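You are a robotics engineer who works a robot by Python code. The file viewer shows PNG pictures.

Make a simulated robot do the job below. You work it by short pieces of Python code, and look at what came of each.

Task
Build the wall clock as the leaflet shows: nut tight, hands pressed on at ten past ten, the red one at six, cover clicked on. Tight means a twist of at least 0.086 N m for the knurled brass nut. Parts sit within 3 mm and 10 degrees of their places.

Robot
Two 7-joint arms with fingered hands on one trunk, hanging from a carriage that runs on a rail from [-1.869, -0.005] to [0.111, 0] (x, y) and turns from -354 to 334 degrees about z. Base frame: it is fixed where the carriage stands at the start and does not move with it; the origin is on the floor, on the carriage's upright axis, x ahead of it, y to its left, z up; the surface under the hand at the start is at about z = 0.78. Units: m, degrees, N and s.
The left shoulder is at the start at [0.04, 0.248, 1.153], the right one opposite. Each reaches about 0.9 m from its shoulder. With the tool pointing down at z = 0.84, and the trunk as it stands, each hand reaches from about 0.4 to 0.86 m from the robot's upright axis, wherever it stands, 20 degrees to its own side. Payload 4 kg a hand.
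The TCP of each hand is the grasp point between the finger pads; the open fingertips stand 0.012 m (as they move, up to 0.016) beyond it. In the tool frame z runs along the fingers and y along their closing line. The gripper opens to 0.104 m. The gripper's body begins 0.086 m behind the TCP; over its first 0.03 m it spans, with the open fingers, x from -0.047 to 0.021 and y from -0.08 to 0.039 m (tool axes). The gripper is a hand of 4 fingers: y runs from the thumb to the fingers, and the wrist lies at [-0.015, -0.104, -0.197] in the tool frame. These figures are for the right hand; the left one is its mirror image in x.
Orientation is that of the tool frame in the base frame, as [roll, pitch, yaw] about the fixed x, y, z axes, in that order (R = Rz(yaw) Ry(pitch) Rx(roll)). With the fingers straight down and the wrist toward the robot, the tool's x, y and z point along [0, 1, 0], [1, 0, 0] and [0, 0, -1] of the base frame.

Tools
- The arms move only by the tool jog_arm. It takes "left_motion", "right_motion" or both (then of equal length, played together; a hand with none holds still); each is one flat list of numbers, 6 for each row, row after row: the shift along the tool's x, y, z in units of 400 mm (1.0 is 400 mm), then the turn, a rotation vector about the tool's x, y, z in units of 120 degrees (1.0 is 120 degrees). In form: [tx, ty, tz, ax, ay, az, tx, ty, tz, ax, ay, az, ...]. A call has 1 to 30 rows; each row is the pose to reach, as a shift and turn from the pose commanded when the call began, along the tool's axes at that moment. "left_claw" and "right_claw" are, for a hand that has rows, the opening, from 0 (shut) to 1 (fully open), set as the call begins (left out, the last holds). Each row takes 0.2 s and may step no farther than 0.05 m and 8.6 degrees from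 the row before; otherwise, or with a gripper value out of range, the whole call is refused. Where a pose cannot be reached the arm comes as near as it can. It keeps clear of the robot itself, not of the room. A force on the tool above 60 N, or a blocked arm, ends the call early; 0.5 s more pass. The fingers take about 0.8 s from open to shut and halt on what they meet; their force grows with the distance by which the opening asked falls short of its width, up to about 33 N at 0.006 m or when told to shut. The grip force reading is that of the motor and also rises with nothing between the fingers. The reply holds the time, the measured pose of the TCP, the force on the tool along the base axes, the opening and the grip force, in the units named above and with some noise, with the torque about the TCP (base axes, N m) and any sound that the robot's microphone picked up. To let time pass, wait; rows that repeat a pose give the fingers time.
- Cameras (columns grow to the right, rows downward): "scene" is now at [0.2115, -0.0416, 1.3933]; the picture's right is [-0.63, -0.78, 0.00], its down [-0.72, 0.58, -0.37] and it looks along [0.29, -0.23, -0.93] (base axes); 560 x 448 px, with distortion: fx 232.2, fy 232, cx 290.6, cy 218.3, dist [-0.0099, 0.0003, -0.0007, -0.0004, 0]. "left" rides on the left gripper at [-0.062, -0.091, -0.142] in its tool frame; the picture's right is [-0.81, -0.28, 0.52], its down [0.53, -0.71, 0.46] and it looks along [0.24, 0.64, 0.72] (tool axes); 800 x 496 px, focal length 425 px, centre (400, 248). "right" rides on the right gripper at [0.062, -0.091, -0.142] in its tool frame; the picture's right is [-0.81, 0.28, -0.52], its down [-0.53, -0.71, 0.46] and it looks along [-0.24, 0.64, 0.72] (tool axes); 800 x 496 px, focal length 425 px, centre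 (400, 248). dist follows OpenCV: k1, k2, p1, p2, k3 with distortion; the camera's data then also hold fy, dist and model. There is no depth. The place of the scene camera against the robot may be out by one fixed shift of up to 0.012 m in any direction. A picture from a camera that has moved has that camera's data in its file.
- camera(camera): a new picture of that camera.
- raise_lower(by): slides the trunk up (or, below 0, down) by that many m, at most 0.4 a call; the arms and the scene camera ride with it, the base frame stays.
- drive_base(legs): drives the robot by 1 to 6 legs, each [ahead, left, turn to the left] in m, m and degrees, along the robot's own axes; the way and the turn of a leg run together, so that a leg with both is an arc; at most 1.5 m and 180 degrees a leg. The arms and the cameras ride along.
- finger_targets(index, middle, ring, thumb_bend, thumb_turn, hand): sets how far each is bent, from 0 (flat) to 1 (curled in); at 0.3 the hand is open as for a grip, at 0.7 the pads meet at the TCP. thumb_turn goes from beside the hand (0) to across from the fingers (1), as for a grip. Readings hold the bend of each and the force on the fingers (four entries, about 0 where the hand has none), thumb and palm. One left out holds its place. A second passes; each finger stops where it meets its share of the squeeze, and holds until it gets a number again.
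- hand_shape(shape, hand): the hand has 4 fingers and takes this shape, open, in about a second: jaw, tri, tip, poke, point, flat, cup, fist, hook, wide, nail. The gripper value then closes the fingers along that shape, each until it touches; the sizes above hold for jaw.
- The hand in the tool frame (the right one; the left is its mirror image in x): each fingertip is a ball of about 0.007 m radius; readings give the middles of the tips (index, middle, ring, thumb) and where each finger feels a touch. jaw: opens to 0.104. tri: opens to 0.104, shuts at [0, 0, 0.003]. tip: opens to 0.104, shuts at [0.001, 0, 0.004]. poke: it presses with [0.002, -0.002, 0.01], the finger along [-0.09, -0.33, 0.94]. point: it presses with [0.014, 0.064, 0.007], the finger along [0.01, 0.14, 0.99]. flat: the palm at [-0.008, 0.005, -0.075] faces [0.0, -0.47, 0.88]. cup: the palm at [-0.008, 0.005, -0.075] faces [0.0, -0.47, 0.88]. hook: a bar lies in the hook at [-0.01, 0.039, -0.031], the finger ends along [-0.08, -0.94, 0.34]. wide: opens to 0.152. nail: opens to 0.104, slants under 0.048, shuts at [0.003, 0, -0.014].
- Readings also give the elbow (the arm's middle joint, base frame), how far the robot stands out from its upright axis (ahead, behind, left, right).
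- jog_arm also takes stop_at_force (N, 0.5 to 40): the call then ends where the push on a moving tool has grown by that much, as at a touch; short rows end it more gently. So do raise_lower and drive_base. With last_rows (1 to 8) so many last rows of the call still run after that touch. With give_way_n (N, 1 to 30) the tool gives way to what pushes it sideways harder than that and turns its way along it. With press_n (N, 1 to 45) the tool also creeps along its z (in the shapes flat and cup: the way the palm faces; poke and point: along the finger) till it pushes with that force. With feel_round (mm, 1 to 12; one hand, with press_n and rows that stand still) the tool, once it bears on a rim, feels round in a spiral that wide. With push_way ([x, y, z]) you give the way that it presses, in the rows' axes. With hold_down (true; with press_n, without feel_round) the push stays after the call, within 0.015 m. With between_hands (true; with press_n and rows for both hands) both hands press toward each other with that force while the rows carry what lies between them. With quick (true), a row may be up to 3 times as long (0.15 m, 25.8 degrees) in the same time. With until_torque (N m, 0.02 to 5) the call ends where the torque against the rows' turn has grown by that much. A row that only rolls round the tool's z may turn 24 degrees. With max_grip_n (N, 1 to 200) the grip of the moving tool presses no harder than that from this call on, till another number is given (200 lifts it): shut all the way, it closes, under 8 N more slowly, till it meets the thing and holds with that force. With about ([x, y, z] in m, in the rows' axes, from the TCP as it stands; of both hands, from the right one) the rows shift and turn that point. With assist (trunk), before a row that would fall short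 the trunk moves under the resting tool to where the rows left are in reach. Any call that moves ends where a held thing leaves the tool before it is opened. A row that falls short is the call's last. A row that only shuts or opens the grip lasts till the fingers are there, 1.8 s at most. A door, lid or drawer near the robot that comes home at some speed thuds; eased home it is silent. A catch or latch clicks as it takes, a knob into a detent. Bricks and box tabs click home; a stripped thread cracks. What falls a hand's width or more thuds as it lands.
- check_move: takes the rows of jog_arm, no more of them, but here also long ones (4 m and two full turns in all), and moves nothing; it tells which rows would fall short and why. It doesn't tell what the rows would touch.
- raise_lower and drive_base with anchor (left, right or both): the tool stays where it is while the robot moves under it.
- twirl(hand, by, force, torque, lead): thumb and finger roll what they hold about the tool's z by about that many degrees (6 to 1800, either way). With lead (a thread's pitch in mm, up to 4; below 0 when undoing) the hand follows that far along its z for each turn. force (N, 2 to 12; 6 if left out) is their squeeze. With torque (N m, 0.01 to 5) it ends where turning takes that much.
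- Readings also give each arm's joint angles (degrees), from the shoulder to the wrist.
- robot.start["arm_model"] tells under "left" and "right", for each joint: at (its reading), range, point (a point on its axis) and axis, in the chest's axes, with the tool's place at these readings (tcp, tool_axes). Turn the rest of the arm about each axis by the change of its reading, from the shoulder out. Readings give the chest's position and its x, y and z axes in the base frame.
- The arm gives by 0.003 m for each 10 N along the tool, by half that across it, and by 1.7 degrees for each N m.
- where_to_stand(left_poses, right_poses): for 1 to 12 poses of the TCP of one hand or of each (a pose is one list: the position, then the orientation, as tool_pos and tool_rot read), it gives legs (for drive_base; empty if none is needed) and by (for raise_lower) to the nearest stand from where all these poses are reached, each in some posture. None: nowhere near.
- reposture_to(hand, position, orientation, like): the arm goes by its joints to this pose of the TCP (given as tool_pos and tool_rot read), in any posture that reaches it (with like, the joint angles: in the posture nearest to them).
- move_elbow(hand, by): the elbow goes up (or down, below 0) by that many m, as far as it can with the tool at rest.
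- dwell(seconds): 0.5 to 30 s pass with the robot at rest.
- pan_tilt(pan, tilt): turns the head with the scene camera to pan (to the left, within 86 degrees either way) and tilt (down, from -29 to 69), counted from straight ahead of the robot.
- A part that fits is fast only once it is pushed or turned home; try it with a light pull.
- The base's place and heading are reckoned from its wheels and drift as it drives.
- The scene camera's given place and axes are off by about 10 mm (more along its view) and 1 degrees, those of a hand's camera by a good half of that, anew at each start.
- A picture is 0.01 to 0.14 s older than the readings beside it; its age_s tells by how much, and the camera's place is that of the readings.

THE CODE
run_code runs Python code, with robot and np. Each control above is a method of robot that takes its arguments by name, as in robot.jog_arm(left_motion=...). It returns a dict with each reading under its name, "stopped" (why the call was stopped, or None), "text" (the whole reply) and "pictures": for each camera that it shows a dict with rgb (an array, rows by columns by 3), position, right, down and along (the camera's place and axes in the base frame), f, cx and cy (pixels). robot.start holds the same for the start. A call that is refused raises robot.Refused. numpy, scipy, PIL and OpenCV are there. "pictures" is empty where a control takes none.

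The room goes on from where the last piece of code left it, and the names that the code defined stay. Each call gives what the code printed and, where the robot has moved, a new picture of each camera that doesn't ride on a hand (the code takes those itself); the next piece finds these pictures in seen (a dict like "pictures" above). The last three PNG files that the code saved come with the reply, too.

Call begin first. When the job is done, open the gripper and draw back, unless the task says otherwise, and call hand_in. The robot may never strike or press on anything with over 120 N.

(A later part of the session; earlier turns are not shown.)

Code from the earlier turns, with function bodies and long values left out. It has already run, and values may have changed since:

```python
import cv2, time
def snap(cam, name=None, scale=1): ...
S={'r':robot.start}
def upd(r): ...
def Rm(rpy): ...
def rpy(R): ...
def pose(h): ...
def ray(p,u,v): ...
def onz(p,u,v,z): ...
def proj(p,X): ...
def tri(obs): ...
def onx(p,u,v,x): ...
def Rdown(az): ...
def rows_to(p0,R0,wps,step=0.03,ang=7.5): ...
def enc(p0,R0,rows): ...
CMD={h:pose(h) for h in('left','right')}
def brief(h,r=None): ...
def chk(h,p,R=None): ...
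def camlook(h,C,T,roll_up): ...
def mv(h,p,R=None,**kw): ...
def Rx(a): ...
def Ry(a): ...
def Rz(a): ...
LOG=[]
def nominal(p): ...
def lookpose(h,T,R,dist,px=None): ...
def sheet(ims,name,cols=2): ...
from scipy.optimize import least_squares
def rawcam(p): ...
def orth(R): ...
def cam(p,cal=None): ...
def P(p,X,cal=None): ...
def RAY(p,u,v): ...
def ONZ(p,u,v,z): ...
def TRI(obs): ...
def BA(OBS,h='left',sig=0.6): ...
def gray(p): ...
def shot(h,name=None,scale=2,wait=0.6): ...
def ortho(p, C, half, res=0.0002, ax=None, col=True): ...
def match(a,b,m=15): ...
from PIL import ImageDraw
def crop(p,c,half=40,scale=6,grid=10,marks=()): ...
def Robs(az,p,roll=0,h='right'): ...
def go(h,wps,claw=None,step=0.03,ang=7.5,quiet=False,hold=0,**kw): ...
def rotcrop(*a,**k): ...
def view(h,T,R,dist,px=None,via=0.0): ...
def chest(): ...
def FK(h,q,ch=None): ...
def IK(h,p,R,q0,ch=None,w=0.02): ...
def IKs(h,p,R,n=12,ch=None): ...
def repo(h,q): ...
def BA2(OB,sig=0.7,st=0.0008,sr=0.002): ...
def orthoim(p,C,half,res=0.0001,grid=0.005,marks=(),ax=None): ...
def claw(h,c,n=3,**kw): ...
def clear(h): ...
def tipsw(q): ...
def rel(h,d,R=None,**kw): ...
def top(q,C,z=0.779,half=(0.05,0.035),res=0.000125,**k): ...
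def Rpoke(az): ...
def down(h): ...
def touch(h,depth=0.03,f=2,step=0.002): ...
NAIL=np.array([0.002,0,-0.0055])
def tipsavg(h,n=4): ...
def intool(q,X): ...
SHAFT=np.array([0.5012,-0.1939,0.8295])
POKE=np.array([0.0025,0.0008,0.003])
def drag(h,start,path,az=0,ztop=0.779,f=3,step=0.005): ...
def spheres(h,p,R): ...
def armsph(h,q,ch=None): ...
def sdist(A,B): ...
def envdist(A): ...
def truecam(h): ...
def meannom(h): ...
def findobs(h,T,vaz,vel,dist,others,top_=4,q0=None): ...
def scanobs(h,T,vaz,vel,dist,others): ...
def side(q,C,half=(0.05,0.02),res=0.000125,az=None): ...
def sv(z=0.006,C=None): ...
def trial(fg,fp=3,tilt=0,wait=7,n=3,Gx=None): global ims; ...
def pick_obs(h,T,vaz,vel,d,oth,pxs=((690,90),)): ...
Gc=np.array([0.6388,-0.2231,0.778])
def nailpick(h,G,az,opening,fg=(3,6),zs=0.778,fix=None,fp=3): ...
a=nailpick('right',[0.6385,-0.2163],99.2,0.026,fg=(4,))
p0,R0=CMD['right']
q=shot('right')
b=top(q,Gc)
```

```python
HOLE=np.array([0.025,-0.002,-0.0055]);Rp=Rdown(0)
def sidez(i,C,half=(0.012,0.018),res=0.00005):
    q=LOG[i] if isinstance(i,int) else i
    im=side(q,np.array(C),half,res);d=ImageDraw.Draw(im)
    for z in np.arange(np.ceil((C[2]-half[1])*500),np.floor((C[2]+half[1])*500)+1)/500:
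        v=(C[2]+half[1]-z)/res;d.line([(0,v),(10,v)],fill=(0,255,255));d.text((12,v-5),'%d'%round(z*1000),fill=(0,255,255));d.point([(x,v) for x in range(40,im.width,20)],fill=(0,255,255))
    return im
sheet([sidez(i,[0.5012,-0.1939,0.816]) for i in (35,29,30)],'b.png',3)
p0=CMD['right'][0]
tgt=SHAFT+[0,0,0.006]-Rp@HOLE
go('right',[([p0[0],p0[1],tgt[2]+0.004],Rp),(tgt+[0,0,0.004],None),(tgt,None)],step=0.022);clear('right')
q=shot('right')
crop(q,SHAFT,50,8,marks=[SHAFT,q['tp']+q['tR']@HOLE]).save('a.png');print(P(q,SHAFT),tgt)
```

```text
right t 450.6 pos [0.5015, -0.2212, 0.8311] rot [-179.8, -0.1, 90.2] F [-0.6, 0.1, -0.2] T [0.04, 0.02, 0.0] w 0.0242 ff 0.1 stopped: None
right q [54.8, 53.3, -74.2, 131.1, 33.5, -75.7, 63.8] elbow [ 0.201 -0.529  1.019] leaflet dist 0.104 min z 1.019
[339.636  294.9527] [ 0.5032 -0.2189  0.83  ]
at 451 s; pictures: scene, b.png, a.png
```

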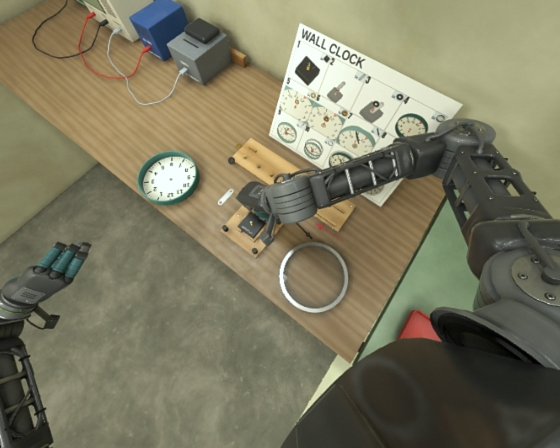

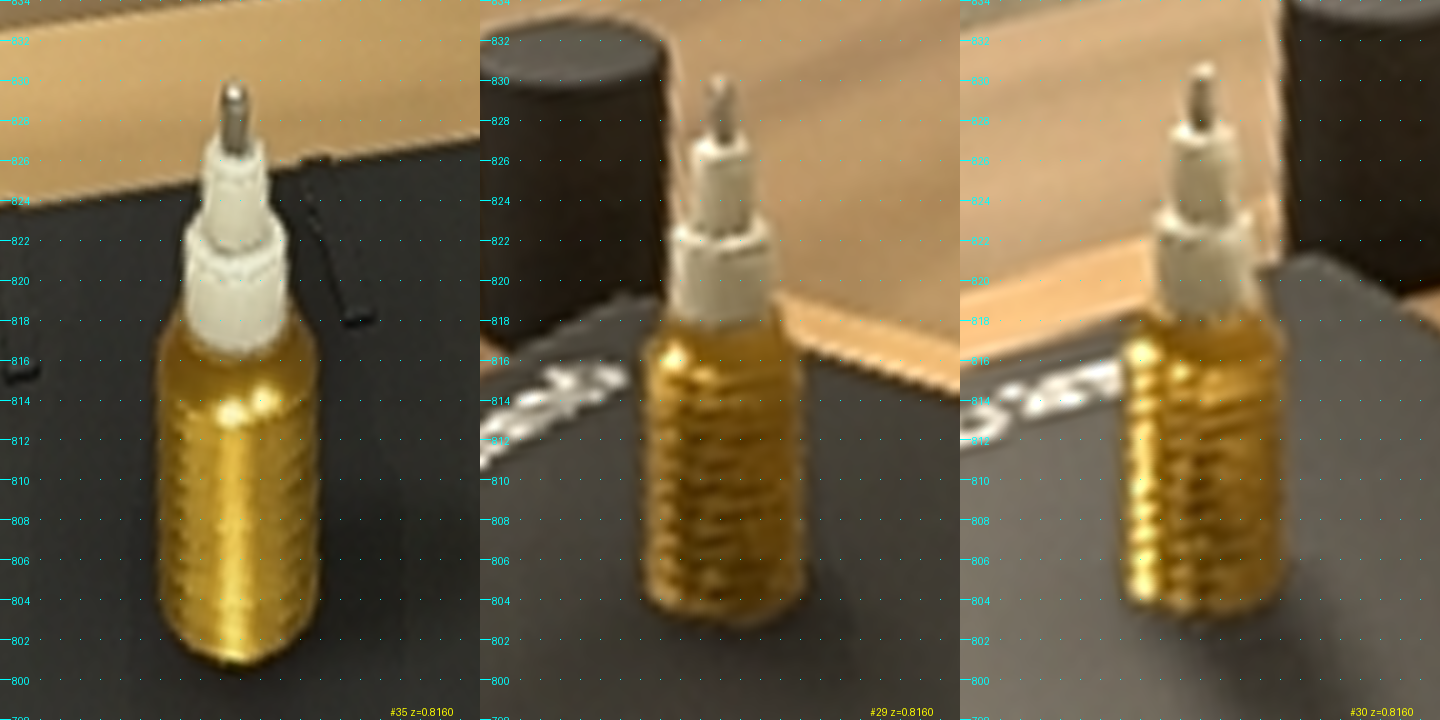

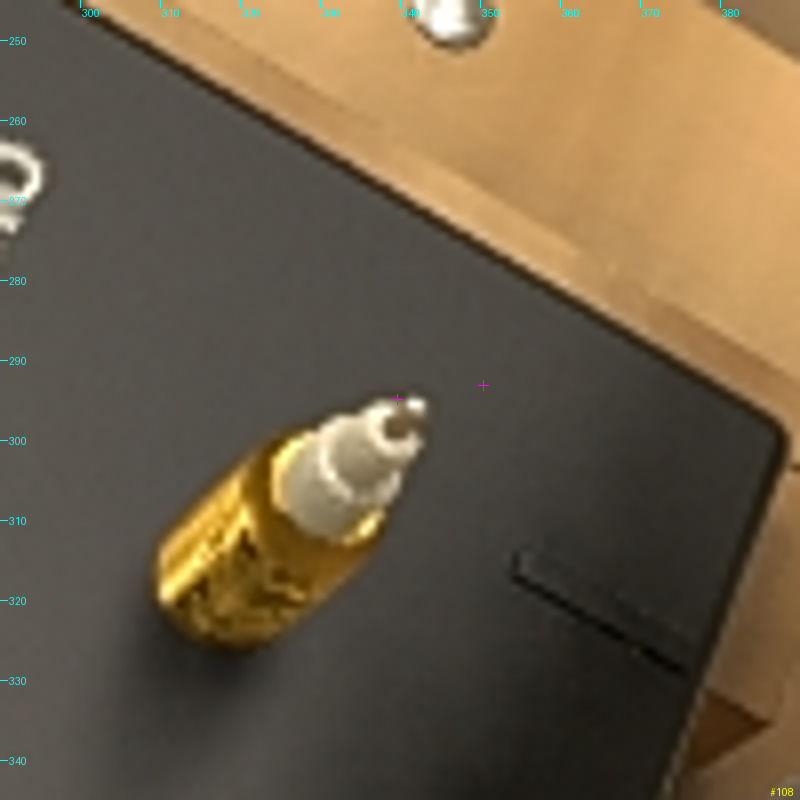

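```python
PIN=ONZ(q,341.7,295.8,0.8298);print(PIN)
mv('right',[0.629,-0.2215,0.835],Rp,quiet=True)
a=nailpick('right',[0.627,-0.2195],0.8,0.025,fg=(3,6,9,12))
q=shot('right');b=top(q,[0.627,-0.215],z=0.7793)
sheet([a,b],'a.png');print(q['tp'],rpy(q['tR']))
```

```text
[ 0.5012 -0.1947  0.8298]
  !! ["stopped in row 5 (right hand): the force on the tool changed by as much as was asked; the commanded pose now lies on the row's line, as far along as the tool got"]
right t 457.5 pos [0.6261, -0.222, 0.7727] rot [-179.9, -0.1, 90.7] F [0.9, 0.1, 0.4] T [0.0, -0.05, -0.02] w 0.0256 ff 0.1 stopped: True
[3.2, 0.1, 0.0, 0.0, 0.0, 0.1]
w 0.0112 [5.2, 0.0, 0.0, 0.1, 3.2, 0.0]
w 0.0108 [8.2, 0.0, 0.0, 0.0, 6.9, 0.0]
w 0.0107 [10.4, 0.0, 0.0, 0.0, 8.5, 0.0]
w 0.0107 [14.1, 0.0, 0.1, 0.0, 12.1, 0.0]
[ 0.6251 -0.2206  0.7736] [179.9  -0.1  91.2]
at 467 s; pictures: scene, a.png
```

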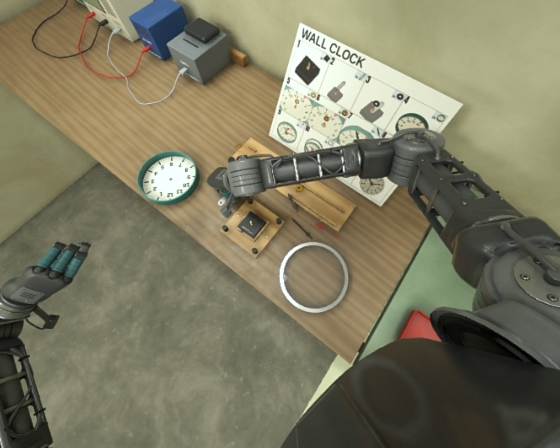

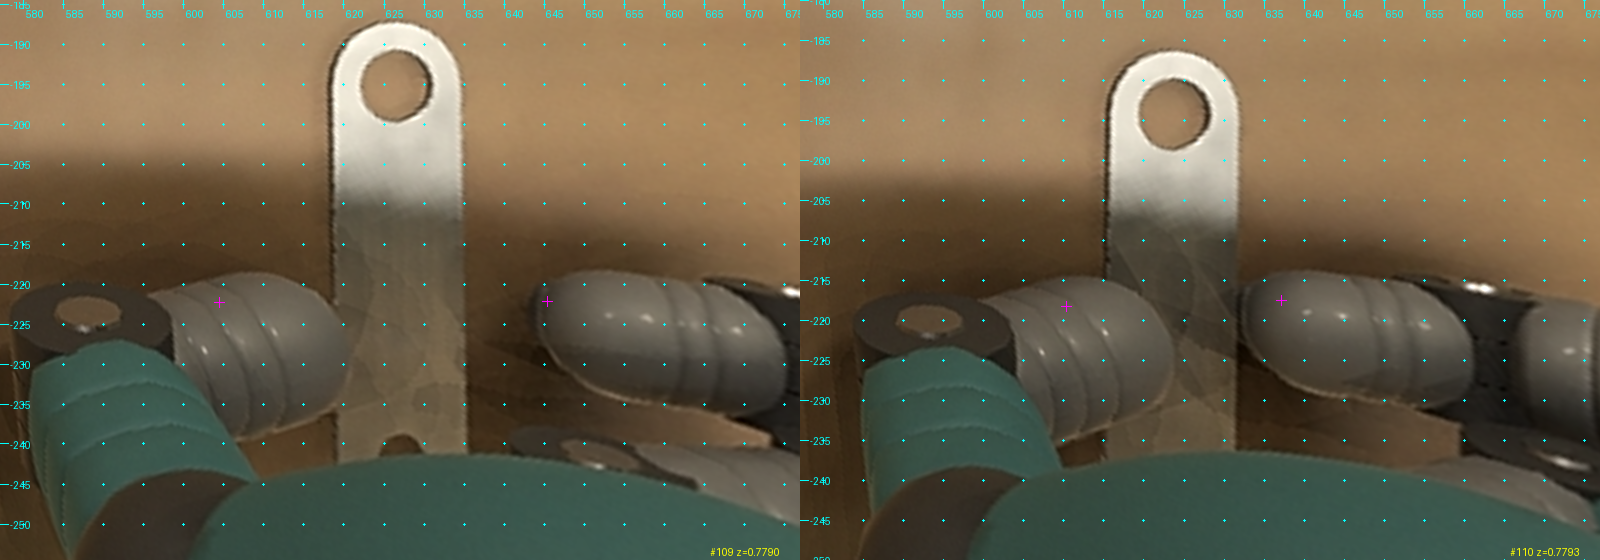

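```python
HOLE=intool(q,[0.6237,-0.1942,0.7793]);print(HOLE)
Rp=Rdown(2.0);p0,R0=CMD['right']
def at(z): return np.array([PIN[0],PIN[1],z])-Rp@HOLE
hov=at(0.836)
r=go('right',[(p0+[0,0,0.008],None),(np.array([p0[0]-0.01,p0[1],hov[2]+0.002]),Rp),(hov+[0.001,0.001,0],None)],step=0.03)
pics=[]
if not r['stopped']:
    e=hov-pose('right')[0];e[2]=0;print('err',e);off=CMD['right'][0]-hov+e;off[2]=0
    r=go('right',[(hov+off,None),(at(0.822)+off,None)],step=0.008)
    pics.append(shot('right',wait=0))
if not r['stopped']:
    e=at(0.822)-pose('right')[0];e[2]=0;print('err',e);off+=e*0.8
    r=go('right',[(at(0.820)+off,None),(at(0.803)+off,None)],step=0.005,stop_at_force=2)
pics.append(shot('right'))
sheet([crop(x,(360,310),90,4) for x in pics],'a.png')
```

```text
[ 0.0264 -0.0008 -0.0057]
right t 468.6 pos [0.5033, -0.2203, 0.8297] rot [180.0, 0.0, 91.6] F [0.9, -0.7, -0.7] T [0.01, -0.03, 0.02] w 0.0099 ff 12.3 stopped: None
err [-0.0004 -0.0008  0.    ]
right t 469.6 pos [0.504, -0.222, 0.8152] rot [-179.9, 0.0, 91.6] F [0.2, -0.3, -0.2] T [0.0, 0.0, 0.0] w 0.01 ff 11.5 stopped: None
err [-0.0011  0.0009  0.    ]
  !! ['stopped in row 5 (right hand): the held thing left the tool; the commanded pose is now the measured one']
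right t 471.3 pos [0.5034, -0.2206, 0.7999] rot [179.9, -0.1, 91.7] F [-0.3, 0.8, 5.8] T [0.06, 0.0, -0.01] w 0.0 ff 5.1 stopped: stopped in row 5 (right hand): the held thing left the tool; the commanded pose is now the measured one
at 472 s; pictures: scene, a.png
```

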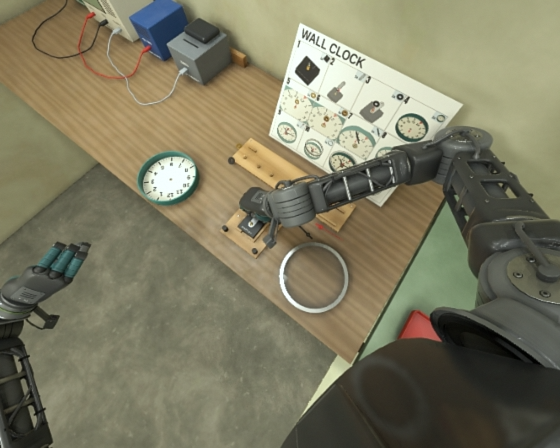

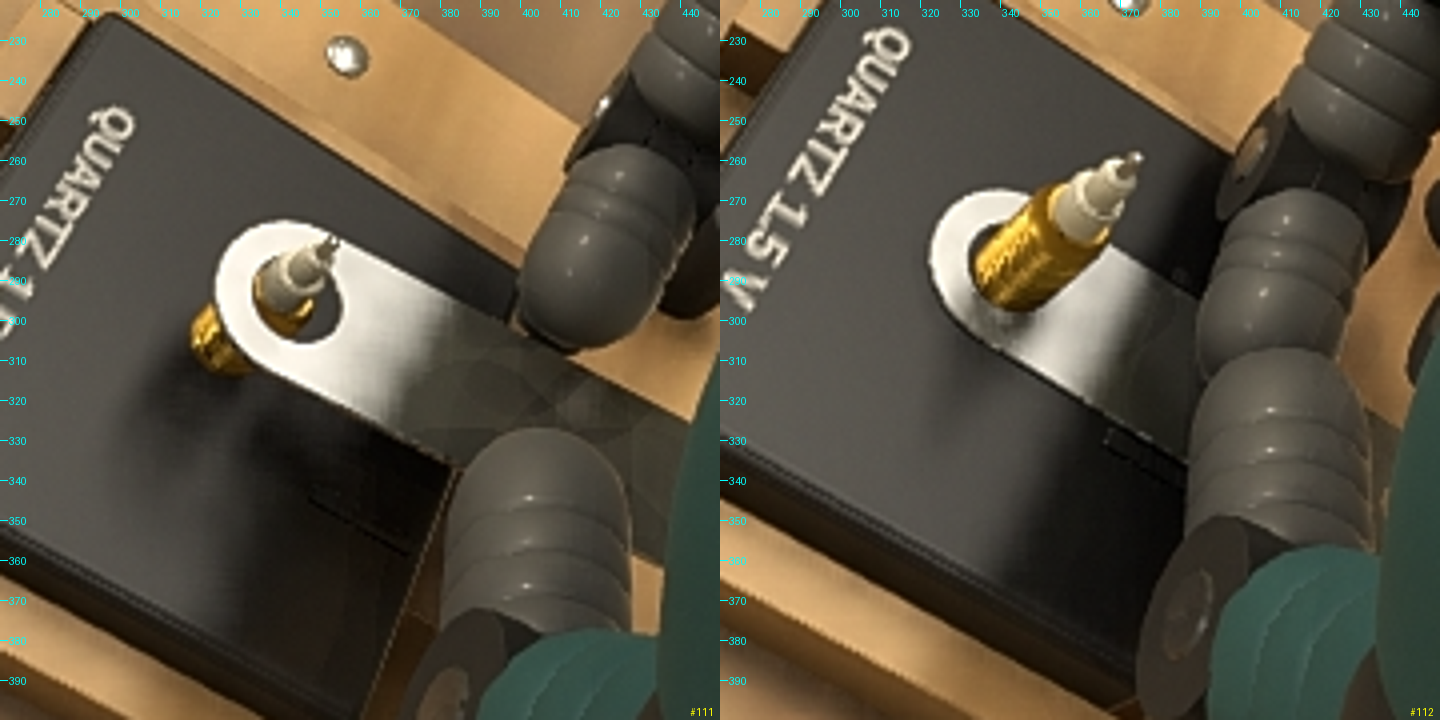

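```python
rel('right',[0,0,0.012],step=0.004,quiet=True)
claw('right',0.24,max_grip_n=10)
mv('right',[0.52,-0.27,0.86],Rdown(0),step=0.02)
q=shot('right');a=orthoim(q,[0.501,-0.212,0.8055],(0.04,0.04),0.0001)
b=crop(q,[0.501,-0.212,0.8055],80,5)
sheet([a,b],'a.png')
```

```text
right t 475.7 pos [0.5188, -0.27, 0.8568] rot [180.0, -0.1, 90.1] F [0.2, -0.9, 0.5] T [0.0, 0.01, 0.0] w 0.0257 ff 0.0 stopped: None
at 476 s; pictures: scene, a.png
```

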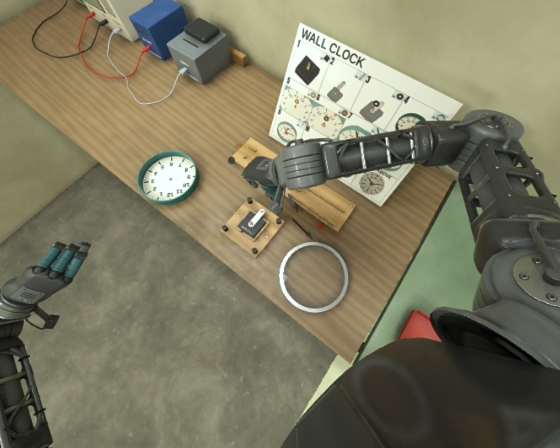

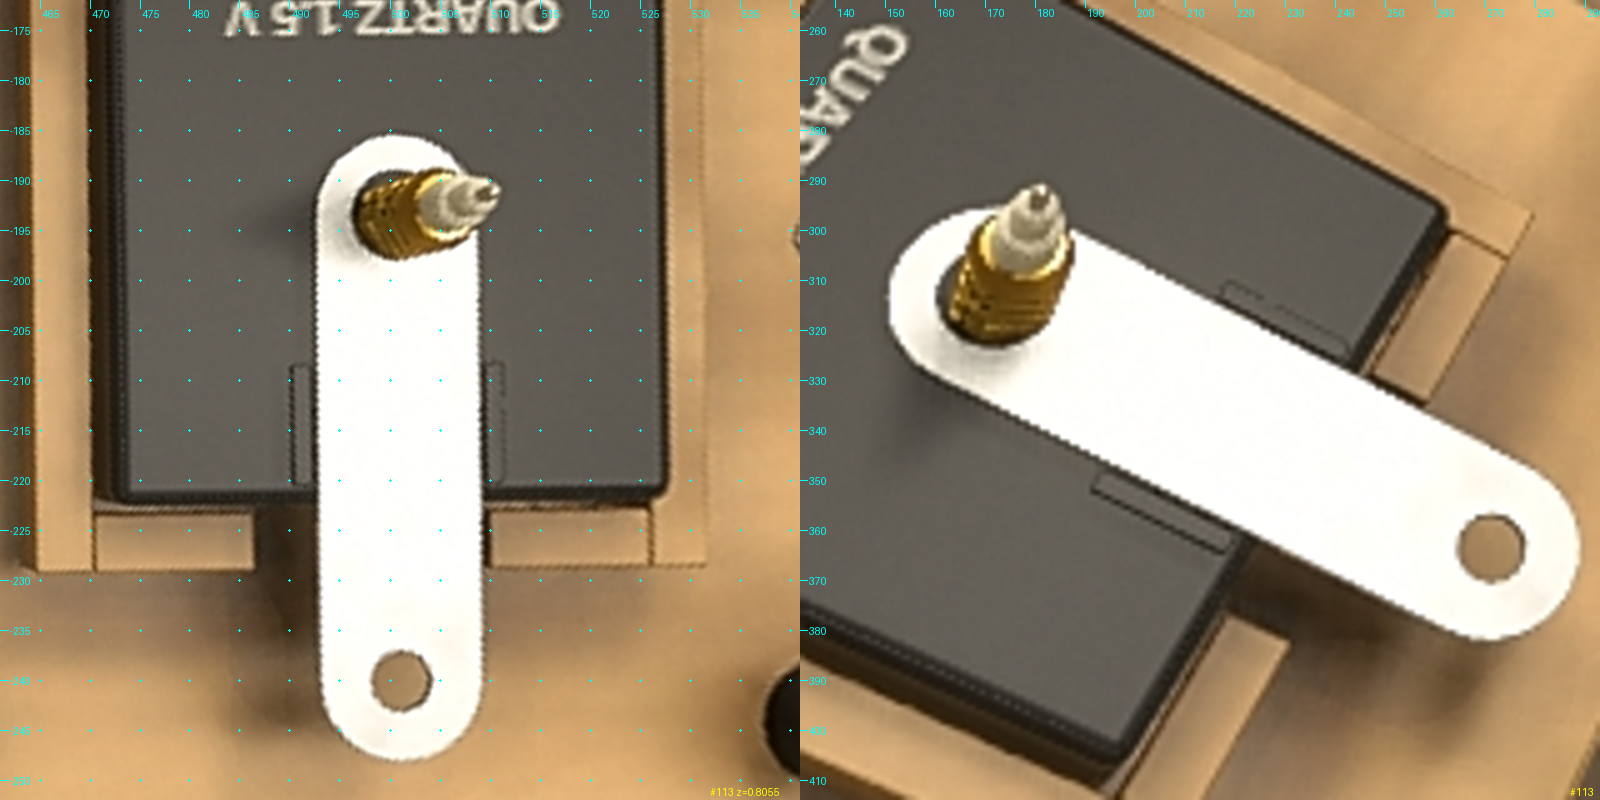

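```python
RW=np.array([0.694,-0.319,0.7857])
ims=[]
mv('right',[0.60,-0.30,0.87],Rdown(0),quiet=True)
qs=[]
for az,px in((0,(300,250)),(60,(300,250)),(-50,(300,250))):
    qs.append(view('right',RW,Rdown(az),0.20,px));clear('right')
sheet([crop(x,RW,50,5) for x in qs]+[crop(36,RW,62,4)],'a.png',2)
```

```text
114 [ 0.6742 -0.3719  0.8044] [59.9, 46.5, -69.1, 88.8, 51.5, -54.9, 31.5] [0.2414, -0.5134, 1.0263]
right q [59.9, 46.5, -69.1, 88.8, 51.5, -54.9, 31.5] elbow [ 0.24  -0.51   1.024] leaflet dist 0.115 min z 1.000
115 [ 0.727  -0.362   0.8068] [68.4, 23.4, -61.1, 39.0, 96.7, -70.9, -68.8] [0.3398, -0.4219, 1.0376]
right q [68.4, 23.4, -61.1, 39.0, 96.7, -70.9, -68.8] elbow [ 0.34  -0.419  1.038] leaflet dist 0.142 min z 1.002
116 [ 0.6413 -0.3352  0.8071] [59.5, 36.5, -70.7, 95.1, 29.2, -92.1, 89.2] [0.2786, -0.4682, 1.0047]
right q [59.5, 36.5, -70.7, 95.1, 29.2, -92.1, 89.2] elbow [ 0.279 -0.473  1.005] leaflet dist 0.132 min z 1.005
at 486 s; pictures: scene, a.png
```

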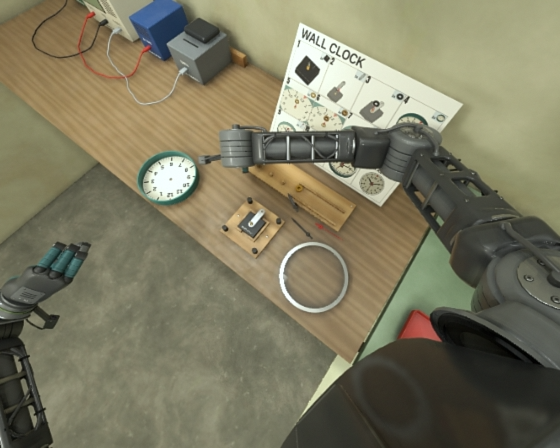

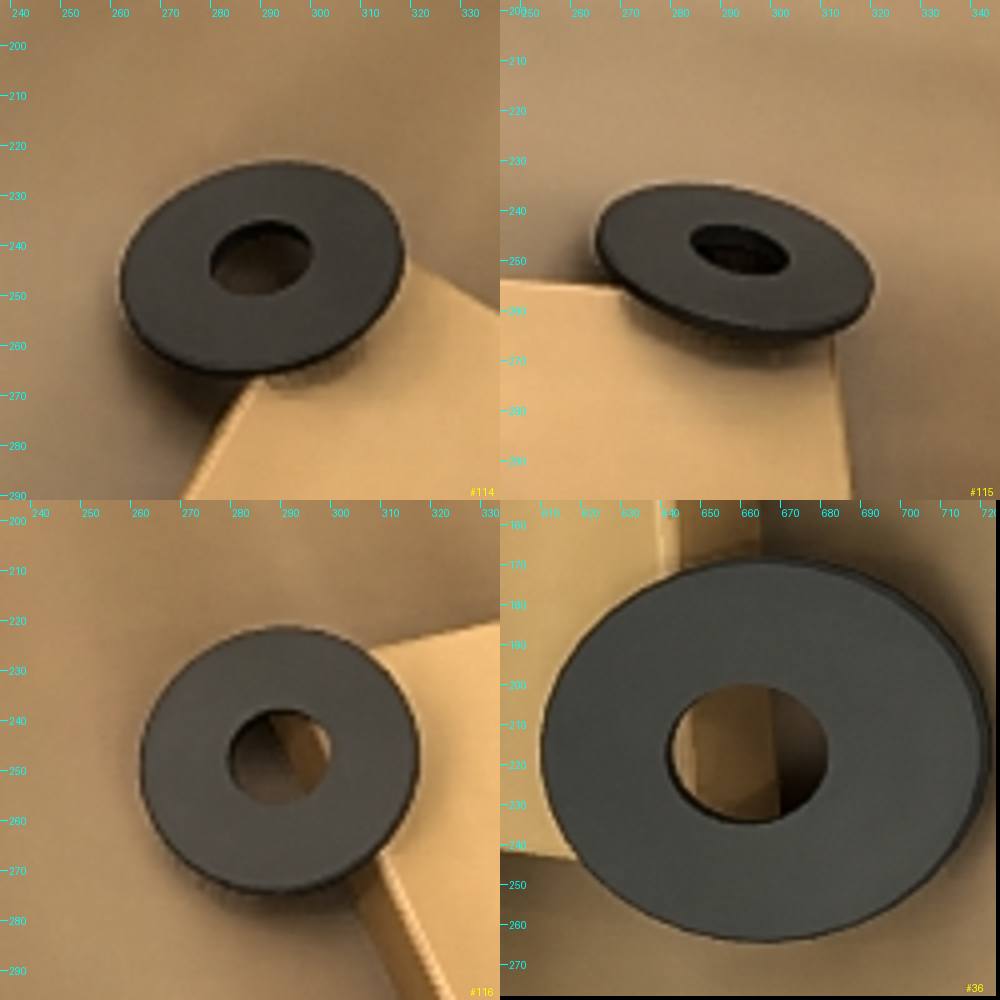

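```python
print(TRI([(114,290.2,242),(115,293.5,247.8),(116,290,247.5)]))
rel('right',[0,0,0.04],quiet=True)
upd(robot.hand_shape(shape='poke',hand='right'))
Rk=Rpoke(0);s=np.array([0.694,-0.315,0.7907])
mv('right',s+[0,0,0.03]-Rk@POKE,Rk,step=0.02,quiet=True)
mv('right',s+[0,0,0.006]-Rk@POKE,Rk,step=0.008)
q=shot('right');a=top(q,s,z=0.7857);print(tipsw(q)[0])
a.save('a.png')
```

```text
(array([ 0.6923, -0.3201,  0.7878]), [[0.2, 0.9], [0.0, -0.5], [-0.3, -0.5]])
right t 492.0 pos [0.6922, -0.3177, 0.7953] rot [162.1, 0.1, 89.7] F [-0.7, -0.2, -0.6] T [-0.07, 0.02, -0.02] w 0.0001 ff 0.1 stopped: None
[ 0.6931 -0.3159  0.7921]
at 493 s; pictures: scene, a.png
```

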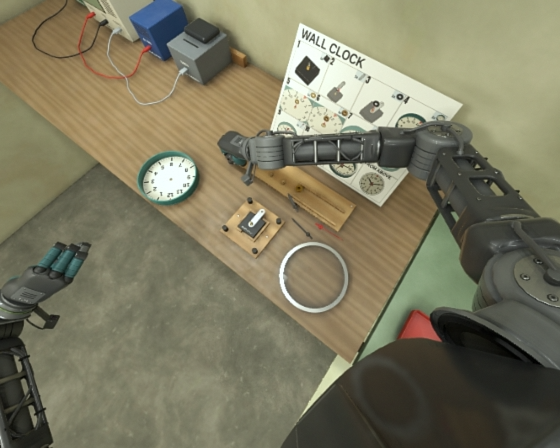

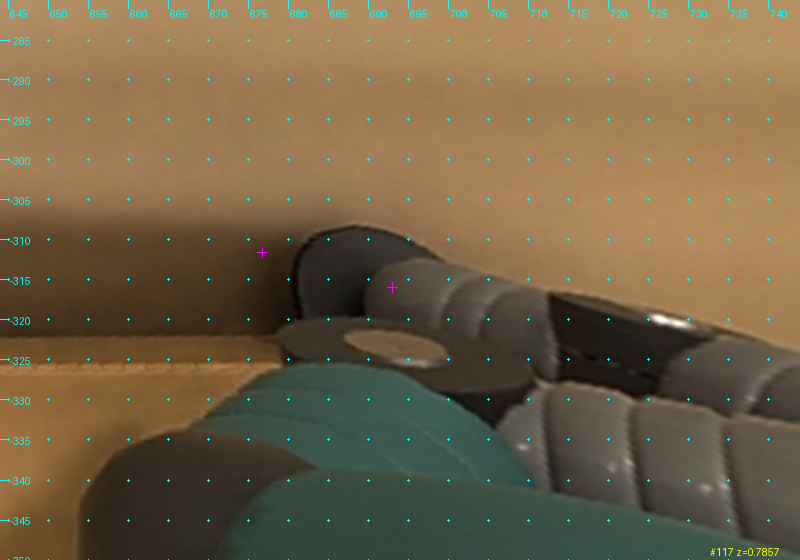

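```python
r=go('right',[CMD['right']],hold=3,press_n=1.5,push_way=down('right'));print(r['right_finger forces'])
r=rel('right',[0,0.022,0],step=0.0015,press_n=2,push_way=down('right'));print(r['right_finger forces'])
q=shot('right');top(q,q['tp'],z=0.780).save('a.png')
```

```text
right t 494.0 pos [0.692, -0.3169, 0.796] rot [162.0, 0.1, 89.8] F [-1.4, 0.8, 2.7] T [0.03, -0.01, 0.03] w 0.0001 ff 0.1 stopped: None
[2.9, 0.0, 0.1, 0.0, 0.0, 0.1]
right t 497.5 pos [0.6911, -0.2957, 0.7895] rot [162.0, 0.1, 89.7] F [-0.4, -1.0, 1.9] T [0.01, 0.0, -0.01] w 0.0001 ff 0.1 stopped: None
[2.0, 0.0, 0.0, 0.0, 0.0, 0.0]
at 498 s; pictures: scene, a.png
```

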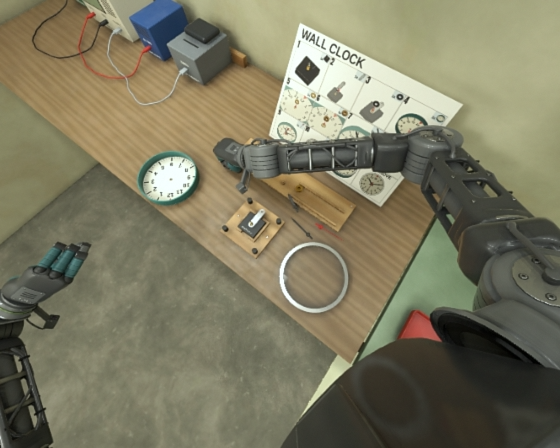

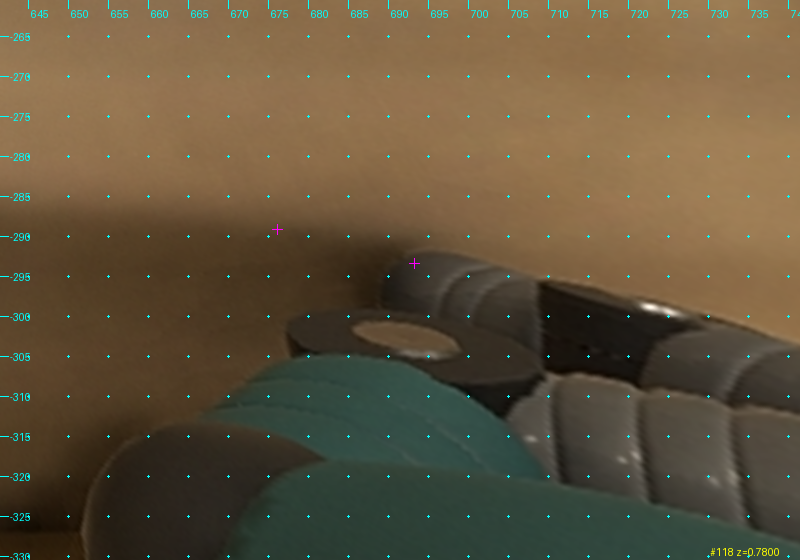

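```python
rel('right',[0,0,0.04],step=0.01,quiet=True)
mv('right',[0.685,-0.35,0.84],Rdown(0),quiet=True)
q=shot('right');sheet([top(q,[0.69,-0.31],z=0.781),crop(q,[0.69,-0.315,0.781],(80,56),5)],'a.png')
```

```text
at 501 s; pictures: scene, a.png
```

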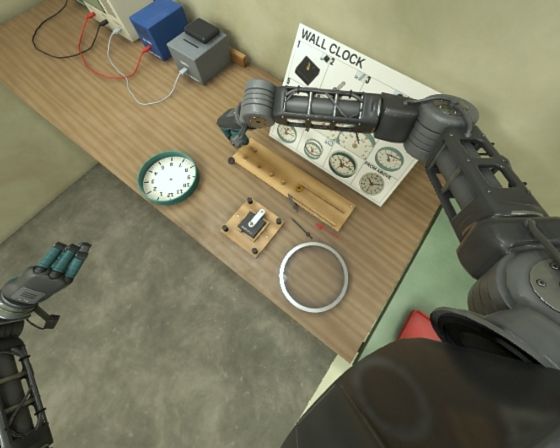

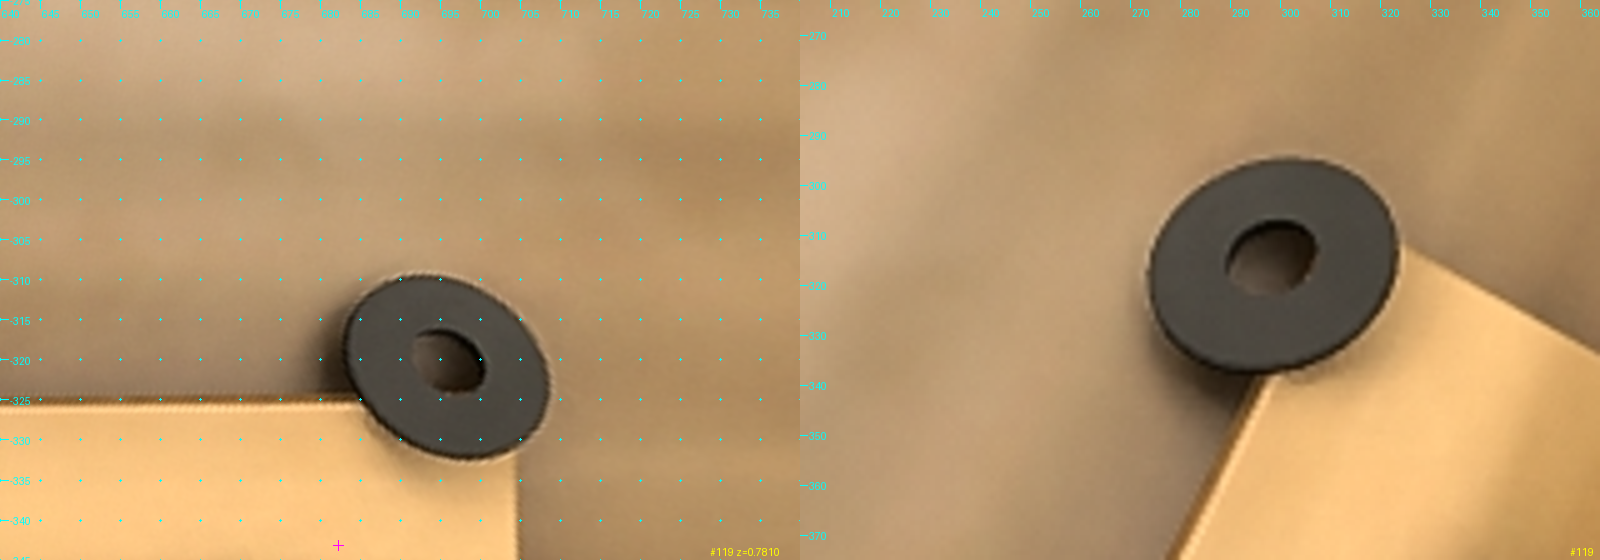

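```python
def circ(C,n,r,N=72):
    n=np.array(n)/np.linalg.norm(n);a=np.cross(n,[0,1,0.01]);a/=np.linalg.norm(a);b=np.cross(n,a);t=np.linspace(0,2*np.pi,N,endpoint=False)
    return np.array(C)+r*(np.cos(t)[:,None]*a+np.sin(t)[:,None]*b)
def contour(q,X,maskf,half=60,up=4):
    u,v=P(q,X).astype(int);x0,y0=max(0,u-half),max(0,v-half)
    im=cv2.resize(q['rgb'][y0:v+half,x0:u+half],None,fx=up,fy=up,interpolation=cv2.INTER_CUBIC).astype(float)
    m=maskf(im).astype(np.uint8)
    cs,_=cv2.findContours(m,cv2.RETR_EXTERNAL,cv2.CHAIN_APPROX_NONE)
    c=[c for c in cs if cv2.pointPolygonTest(c,(float((u-x0)*up),float((v-y0)*up)),False)>=0]
    c=max(c,key=cv2.contourArea)[::6,0,:]
    return (c+0.5)/up+[x0,y0]
def hulldist(pts,cont):
    hl=cv2.convexHull(pts.astype(np.float32)*10)
    return np.array([cv2.pointPolygonTest(hl,(float(x*10),float(y*10)),True)/10 for x,y in cont])
def fitdisc(qs,conts,x0,fix_t=None):
    def f(x):
        C=x[:3];n=np.array([x[3],x[4],1.]);n/=np.linalg.norm(n);res=[];t=fix_t or x[6]
        pts=np.r_[circ(C,n,x[5]),circ(C-n*t,n,x[5])]
        for k,(q,c) in enumerate(zip(qs,conts)):
            res.append(hulldist(P(q,pts)+x[7+2*k:9+2*k],c))
        return np.r_[np.concatenate(res),x[7:]*1.0]
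    x=np.r_[x0,np.zeros(2*len(qs))];sc=np.r_[[.001]*3,.05,.05,.001,.001,[1]*(2*len(qs))]
    s=least_squares(lambda y:f(x+y*sc),np.zeros(len(x)),loss='soft_l1',f_scale=0.5,jac='3-point',diff_step=None,x_scale=1,method='trf') if False else None
    def J(y):
        return np.array([(f(x+(y+e*0.05)*sc)-f(x+(y-e*0.05)*sc))/0.1 for e in np.eye(len(x))]).T
    s=least_squares(lambda y:f(x+y*sc),np.zeros(len(x)),jac=J,loss='soft_l1',f_scale=0.5,max_nfev=30)
    x=x+s.x*sc;n=np.array([x[3],x[4],1.]);n/=np.linalg.norm(n)
    print('C',x[:3],'n',n,'tilt %.1f az %.1f'%(np.degrees(np.arccos(n[2])),np.degrees(np.arctan2(n[1],n[0]))),'r %.4f t %.4f'%(x[5],x[6]),'shifts',x[7:].round(1),'mad',np.median(np.abs(s.fun)).round(2))
    return x[:3],n,x[5],x[6]
RW=np.array([0.6923,-0.3201,0.7878])
qq=[LOG[i] for i in(114,115,116,119,36)]
cs=[contour(q,RW,lambda im:(im[...,0]-im[...,2]<32)&(im.mean(2)<110),half=75) for q in qq]
RWC,RWN,RWR,RWT=fitdisc(qq,cs,[*RW,0,0.6,0.012,0.002])
sheet([crop(q,RW,62,3,marks=[c,circ(RWC,RWN,RWR,24)]) for q,c in zip(qq,cs)],'a.png',3)
```

```text
C [ 0.6935 -0.3183  0.7858] n [0.0459 0.6399 0.7671] tilt 39.9 az 85.9 r 0.0119 t 0.0043 shifts [ 1.8  1.  -0.3  0.2  5.2  0.7  0.9  0.5 -0.5  2.7] mad 0.58
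at 501 s; pictures: a.png
```

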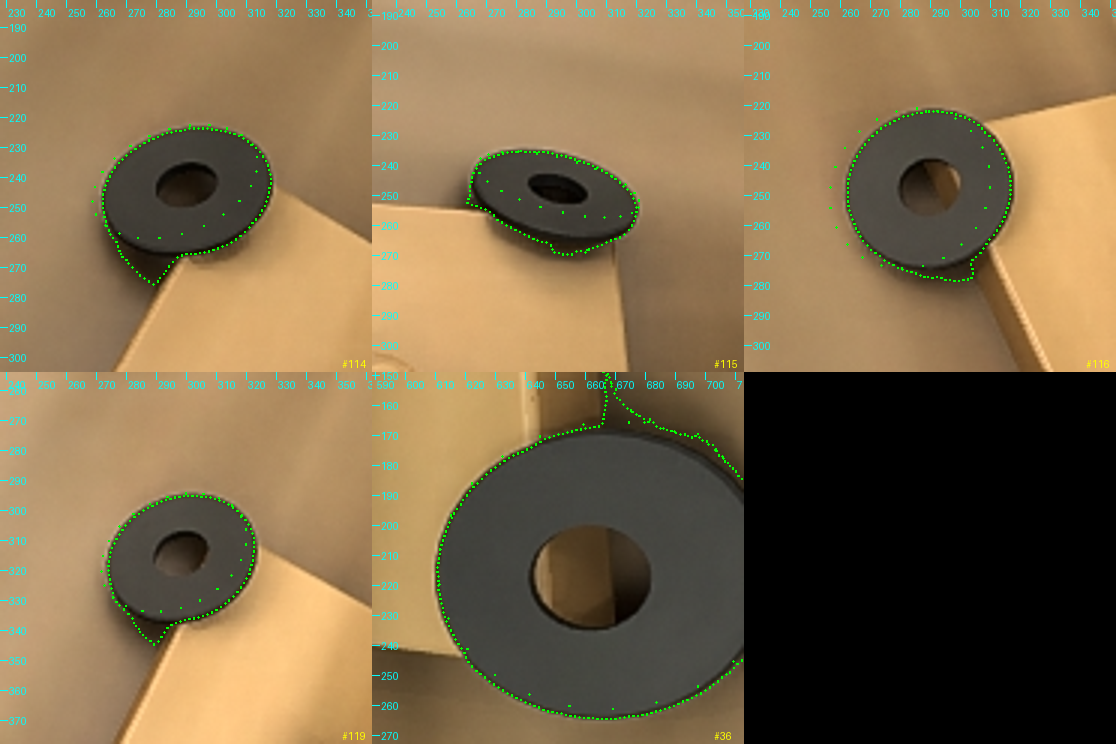

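```python
cs=[contour(q,RW,lambda im:cv2.morphologyEx((((im[...,0]-im[...,2])/(im.mean(2)+1)<0.36)&(im.mean(2)<110)&(im.mean(2)>38)).astype(np.uint8),cv2.MORPH_OPEN,np.ones((9,9))),half=75) for q in qq]
RWC,RWN,RWR,RWT=fitdisc(qq,cs,[*RW,0,0.6,0.012,0.0],fix_t=1e-5)
sheet([crop(q,RW,62,3,marks=[c,circ(RWC,RWN,RWR,24)]) for q,c in zip(qq,cs)],'a.png',3)
```

```text
C [ 0.694  -0.3185  0.7834] n [-0.016   0.523   0.8522] tilt 31.6 az 91.7 r 0.0117 t -0.0080 shifts [ 4.9  1.1 -0.3  0.3  8.3 -1.   3.4  0.9 -9.5  2.4] mad 0.21
at 501 s; pictures: a.png
```

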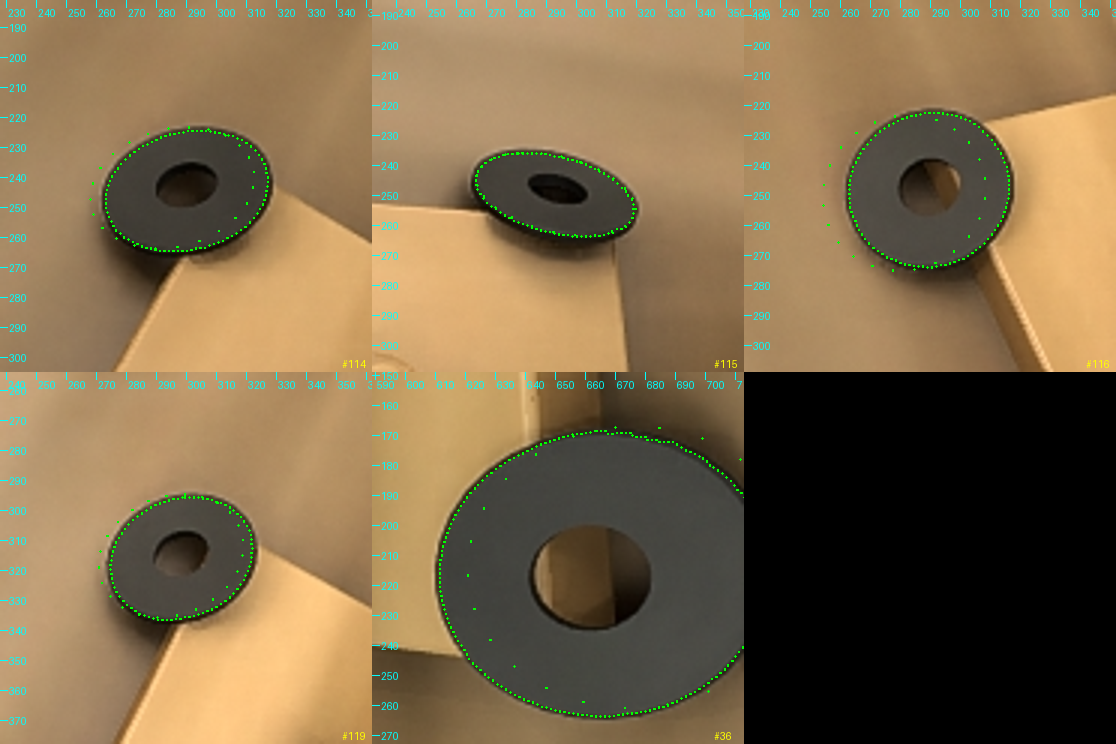

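```python
upd(robot.hand_shape(shape='nail',hand='right'));claw('right',0.31,max_grip_n=10)
Rg=Rx(-31.6)@Rdown(0);nrm=-Rg[:,2];sup=-Rg[:,0];print(nrm,sup)
RW=np.array([0.693,-0.3192,0.7858])
Gw=RW-0.0015*sup
NB=np.array([0.002,0,-0.0045])
chk('right',Gw-Rg@NB,Rg)
mv('right',Gw-Rg@NB+nrm*0.05,Rg,step=0.02);clear('right')
mv('right',Gw-Rg@NB+nrm*0.008,Rg,step=0.008)
t=tipsavg('right',2);q=shot('right','b.png');q['tips']=t
def planeview(q,C,R,half=(0.04,0.025),res=0.0001,marks=()):
    # view in the plane through C spanned by tool y (right) and tool x (up); marks in 3D are projected along the normal
    ex,ey=R[:,1],R[:,0]
    im=orthoim(q,C,half,res,ax=(ex,ey));d=ImageDraw.Draw(im)
    for a in np.arange(-0.06,0.061,0.005):
        for b in np.arange(-0.06,0.061,0.005):
            u,v=(a+half[0])/res,(half[1]-b)/res;k=4 if abs(a)+abs(b)<1e-6 else 1
            d.line([(u-k,v),(u+k,v)],fill=(0,255,255));d.line([(u,v-k),(u,v+k)],fill=(0,255,255))
    for m in marks:
        u,v=((m-C)@ex+half[0])/res,(half[1]-(m-C)@ey)/res
        d.line([(u-5,v),(u+5,v)],fill=(255,0,255));d.line([(u,v-5),(u,v+5)],fill=(255,0,255))
    return im
planeview(q,RW,Rg,marks=tipsw(q)).save('a.png');print([Rg.T@(x-RW) for x in tipsw(q)])
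```

```text
[-0.      0.524   0.8517] [-0.     -0.8517  0.524 ]
every row is in reach
right fingertips at the last pose, as now bent (base frame): [[0.715, -0.313, 0.794], [0.689, -0.306, 0.828], [0.686, -0.315, 0.843], [0.668, -0.314, 0.795]]
right t 505.7 pos [0.6926, -0.2955, 0.8236] rot [-179.6, 31.9, 90.2] F [-0.1, 0.3, 0.0] T [-0.01, 0.01, -0.01] w 0.0328 ff 0.1 stopped: None
right q [73.8, 27.9, -89.5, 87.8, 28.3, -79.4, 44.3] elbow [ 0.332 -0.439  1.053] leaflet dist 0.189 min z 0.999
right t 507.4 pos [0.6941, -0.3163, 0.7877] rot [-179.5, 31.7, 90.3] F [0.1, 0.2, -0.8] T [-0.01, -0.01, 0.0] w 0.0328 ff 0.0 stopped: None
[array([ 0.0038,  0.024 , -0.017 ]), array([ 0.0031, -0.0236, -0.0185])]
at 509 s; pictures: scene, b.png, a.png
```

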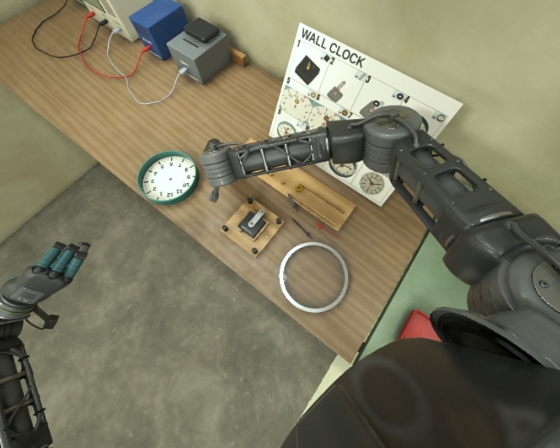

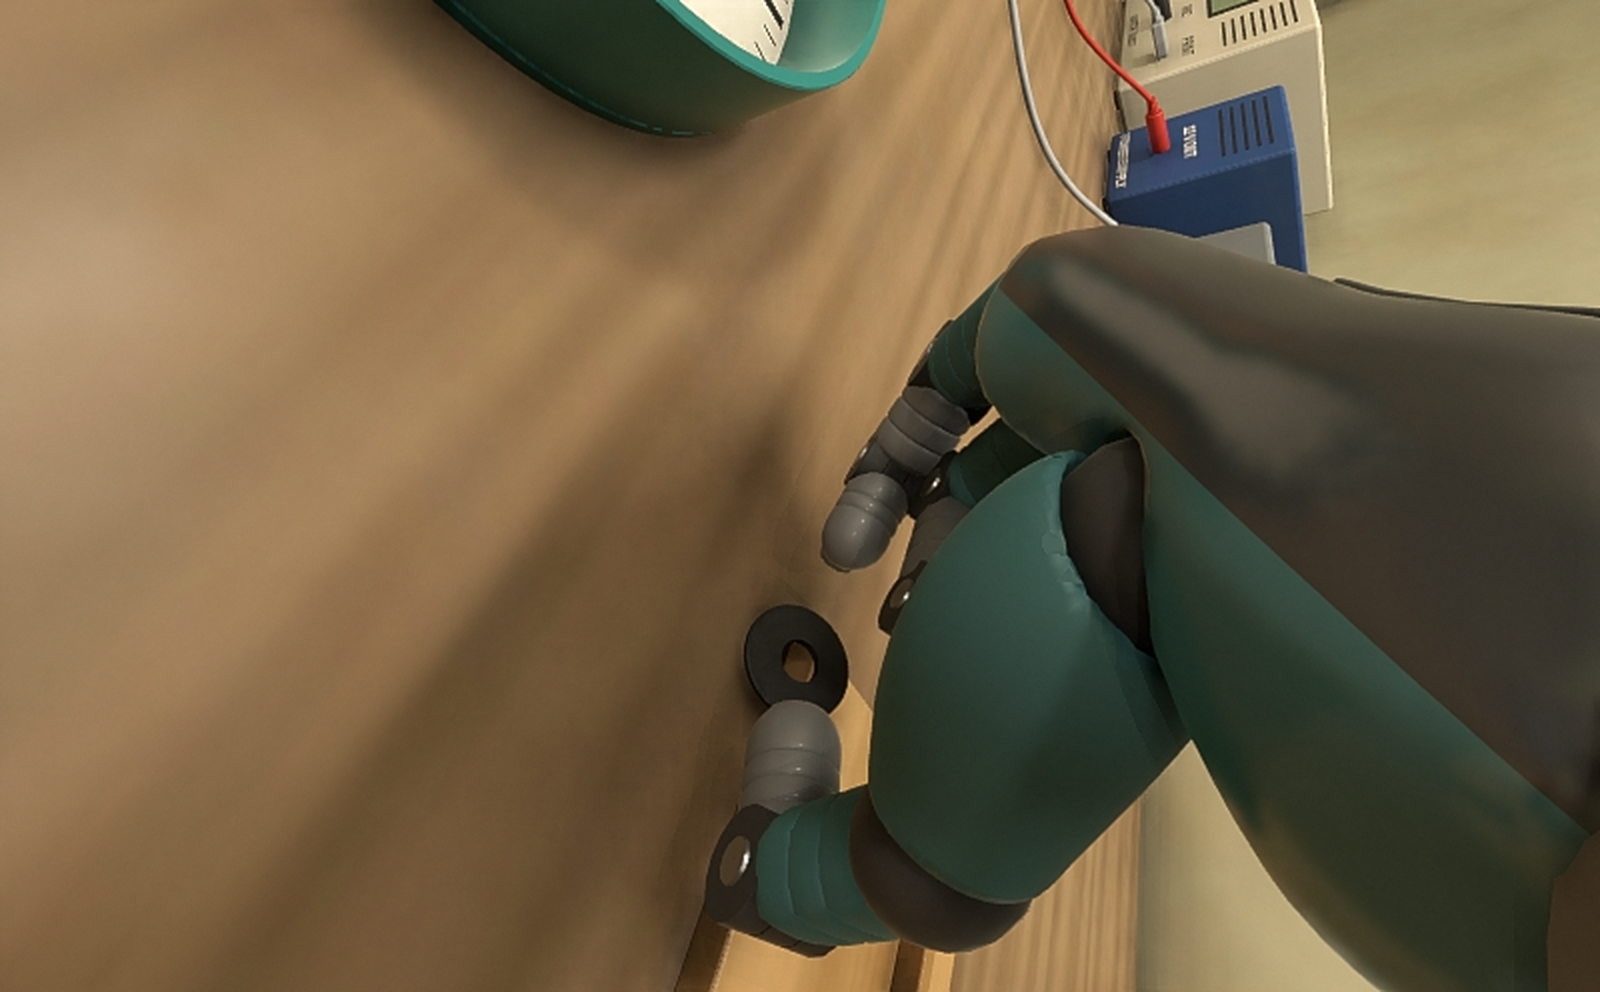

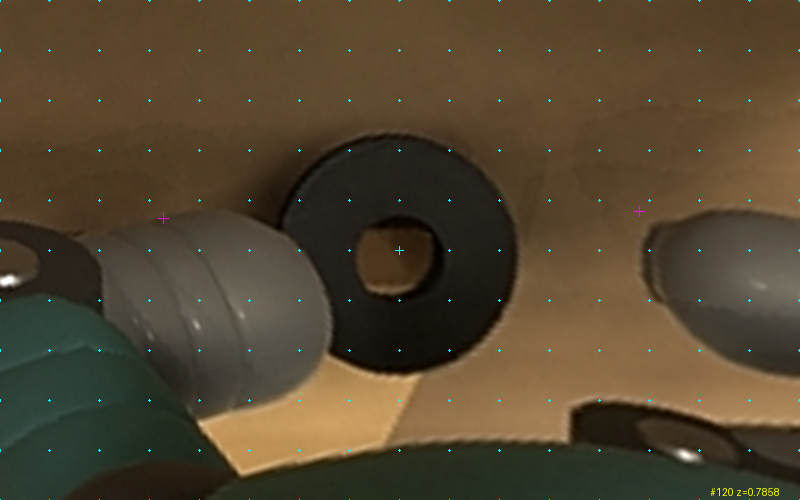

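```python
rel('right',sup*0.0023,quiet=True)
r=rel('right',-nrm*0.0125,step=0.0015,stop_at_force=1.0);print(r['right_finger forces'],Rg.T@(np.array(r['right_tool_pos'])+Rg@NB-RW))
q=shot('right');a=planeview(q,RW,Rg,marks=tipsw(q));a.save('a.png');print(S['r']['right_mean force'],S['r']['right_finger forces'])
```

```text
!! ["stopped in row 9 (right hand): the force on the tool changed by as much as was asked; the commanded pose now lies on the row's line, as far along as the tool got"]
right t 511.9 pos [0.6939, -0.3251, 0.7795] rot [-179.5, 31.7, 90.3] F [-0.5, 0.5, 1.3] T [0.03, 0.05, 0.0] w 0.0328 ff 0.0 stopped: stopped in row 9 (right hand): the force on the tool changed by as much as was asked; the commanded pose now lies on the row's line, as far along as the tool got
[0.1, 0.0, 0.0, 0.1, 0.3, 0.0] [0.0003 0.0009 0.004 ]
[0.12, -0.15, 0.3] [0.0, 0.1, 0.1, 0.0, 0.4, 0.1]
at 512 s; pictures: scene, a.png
```

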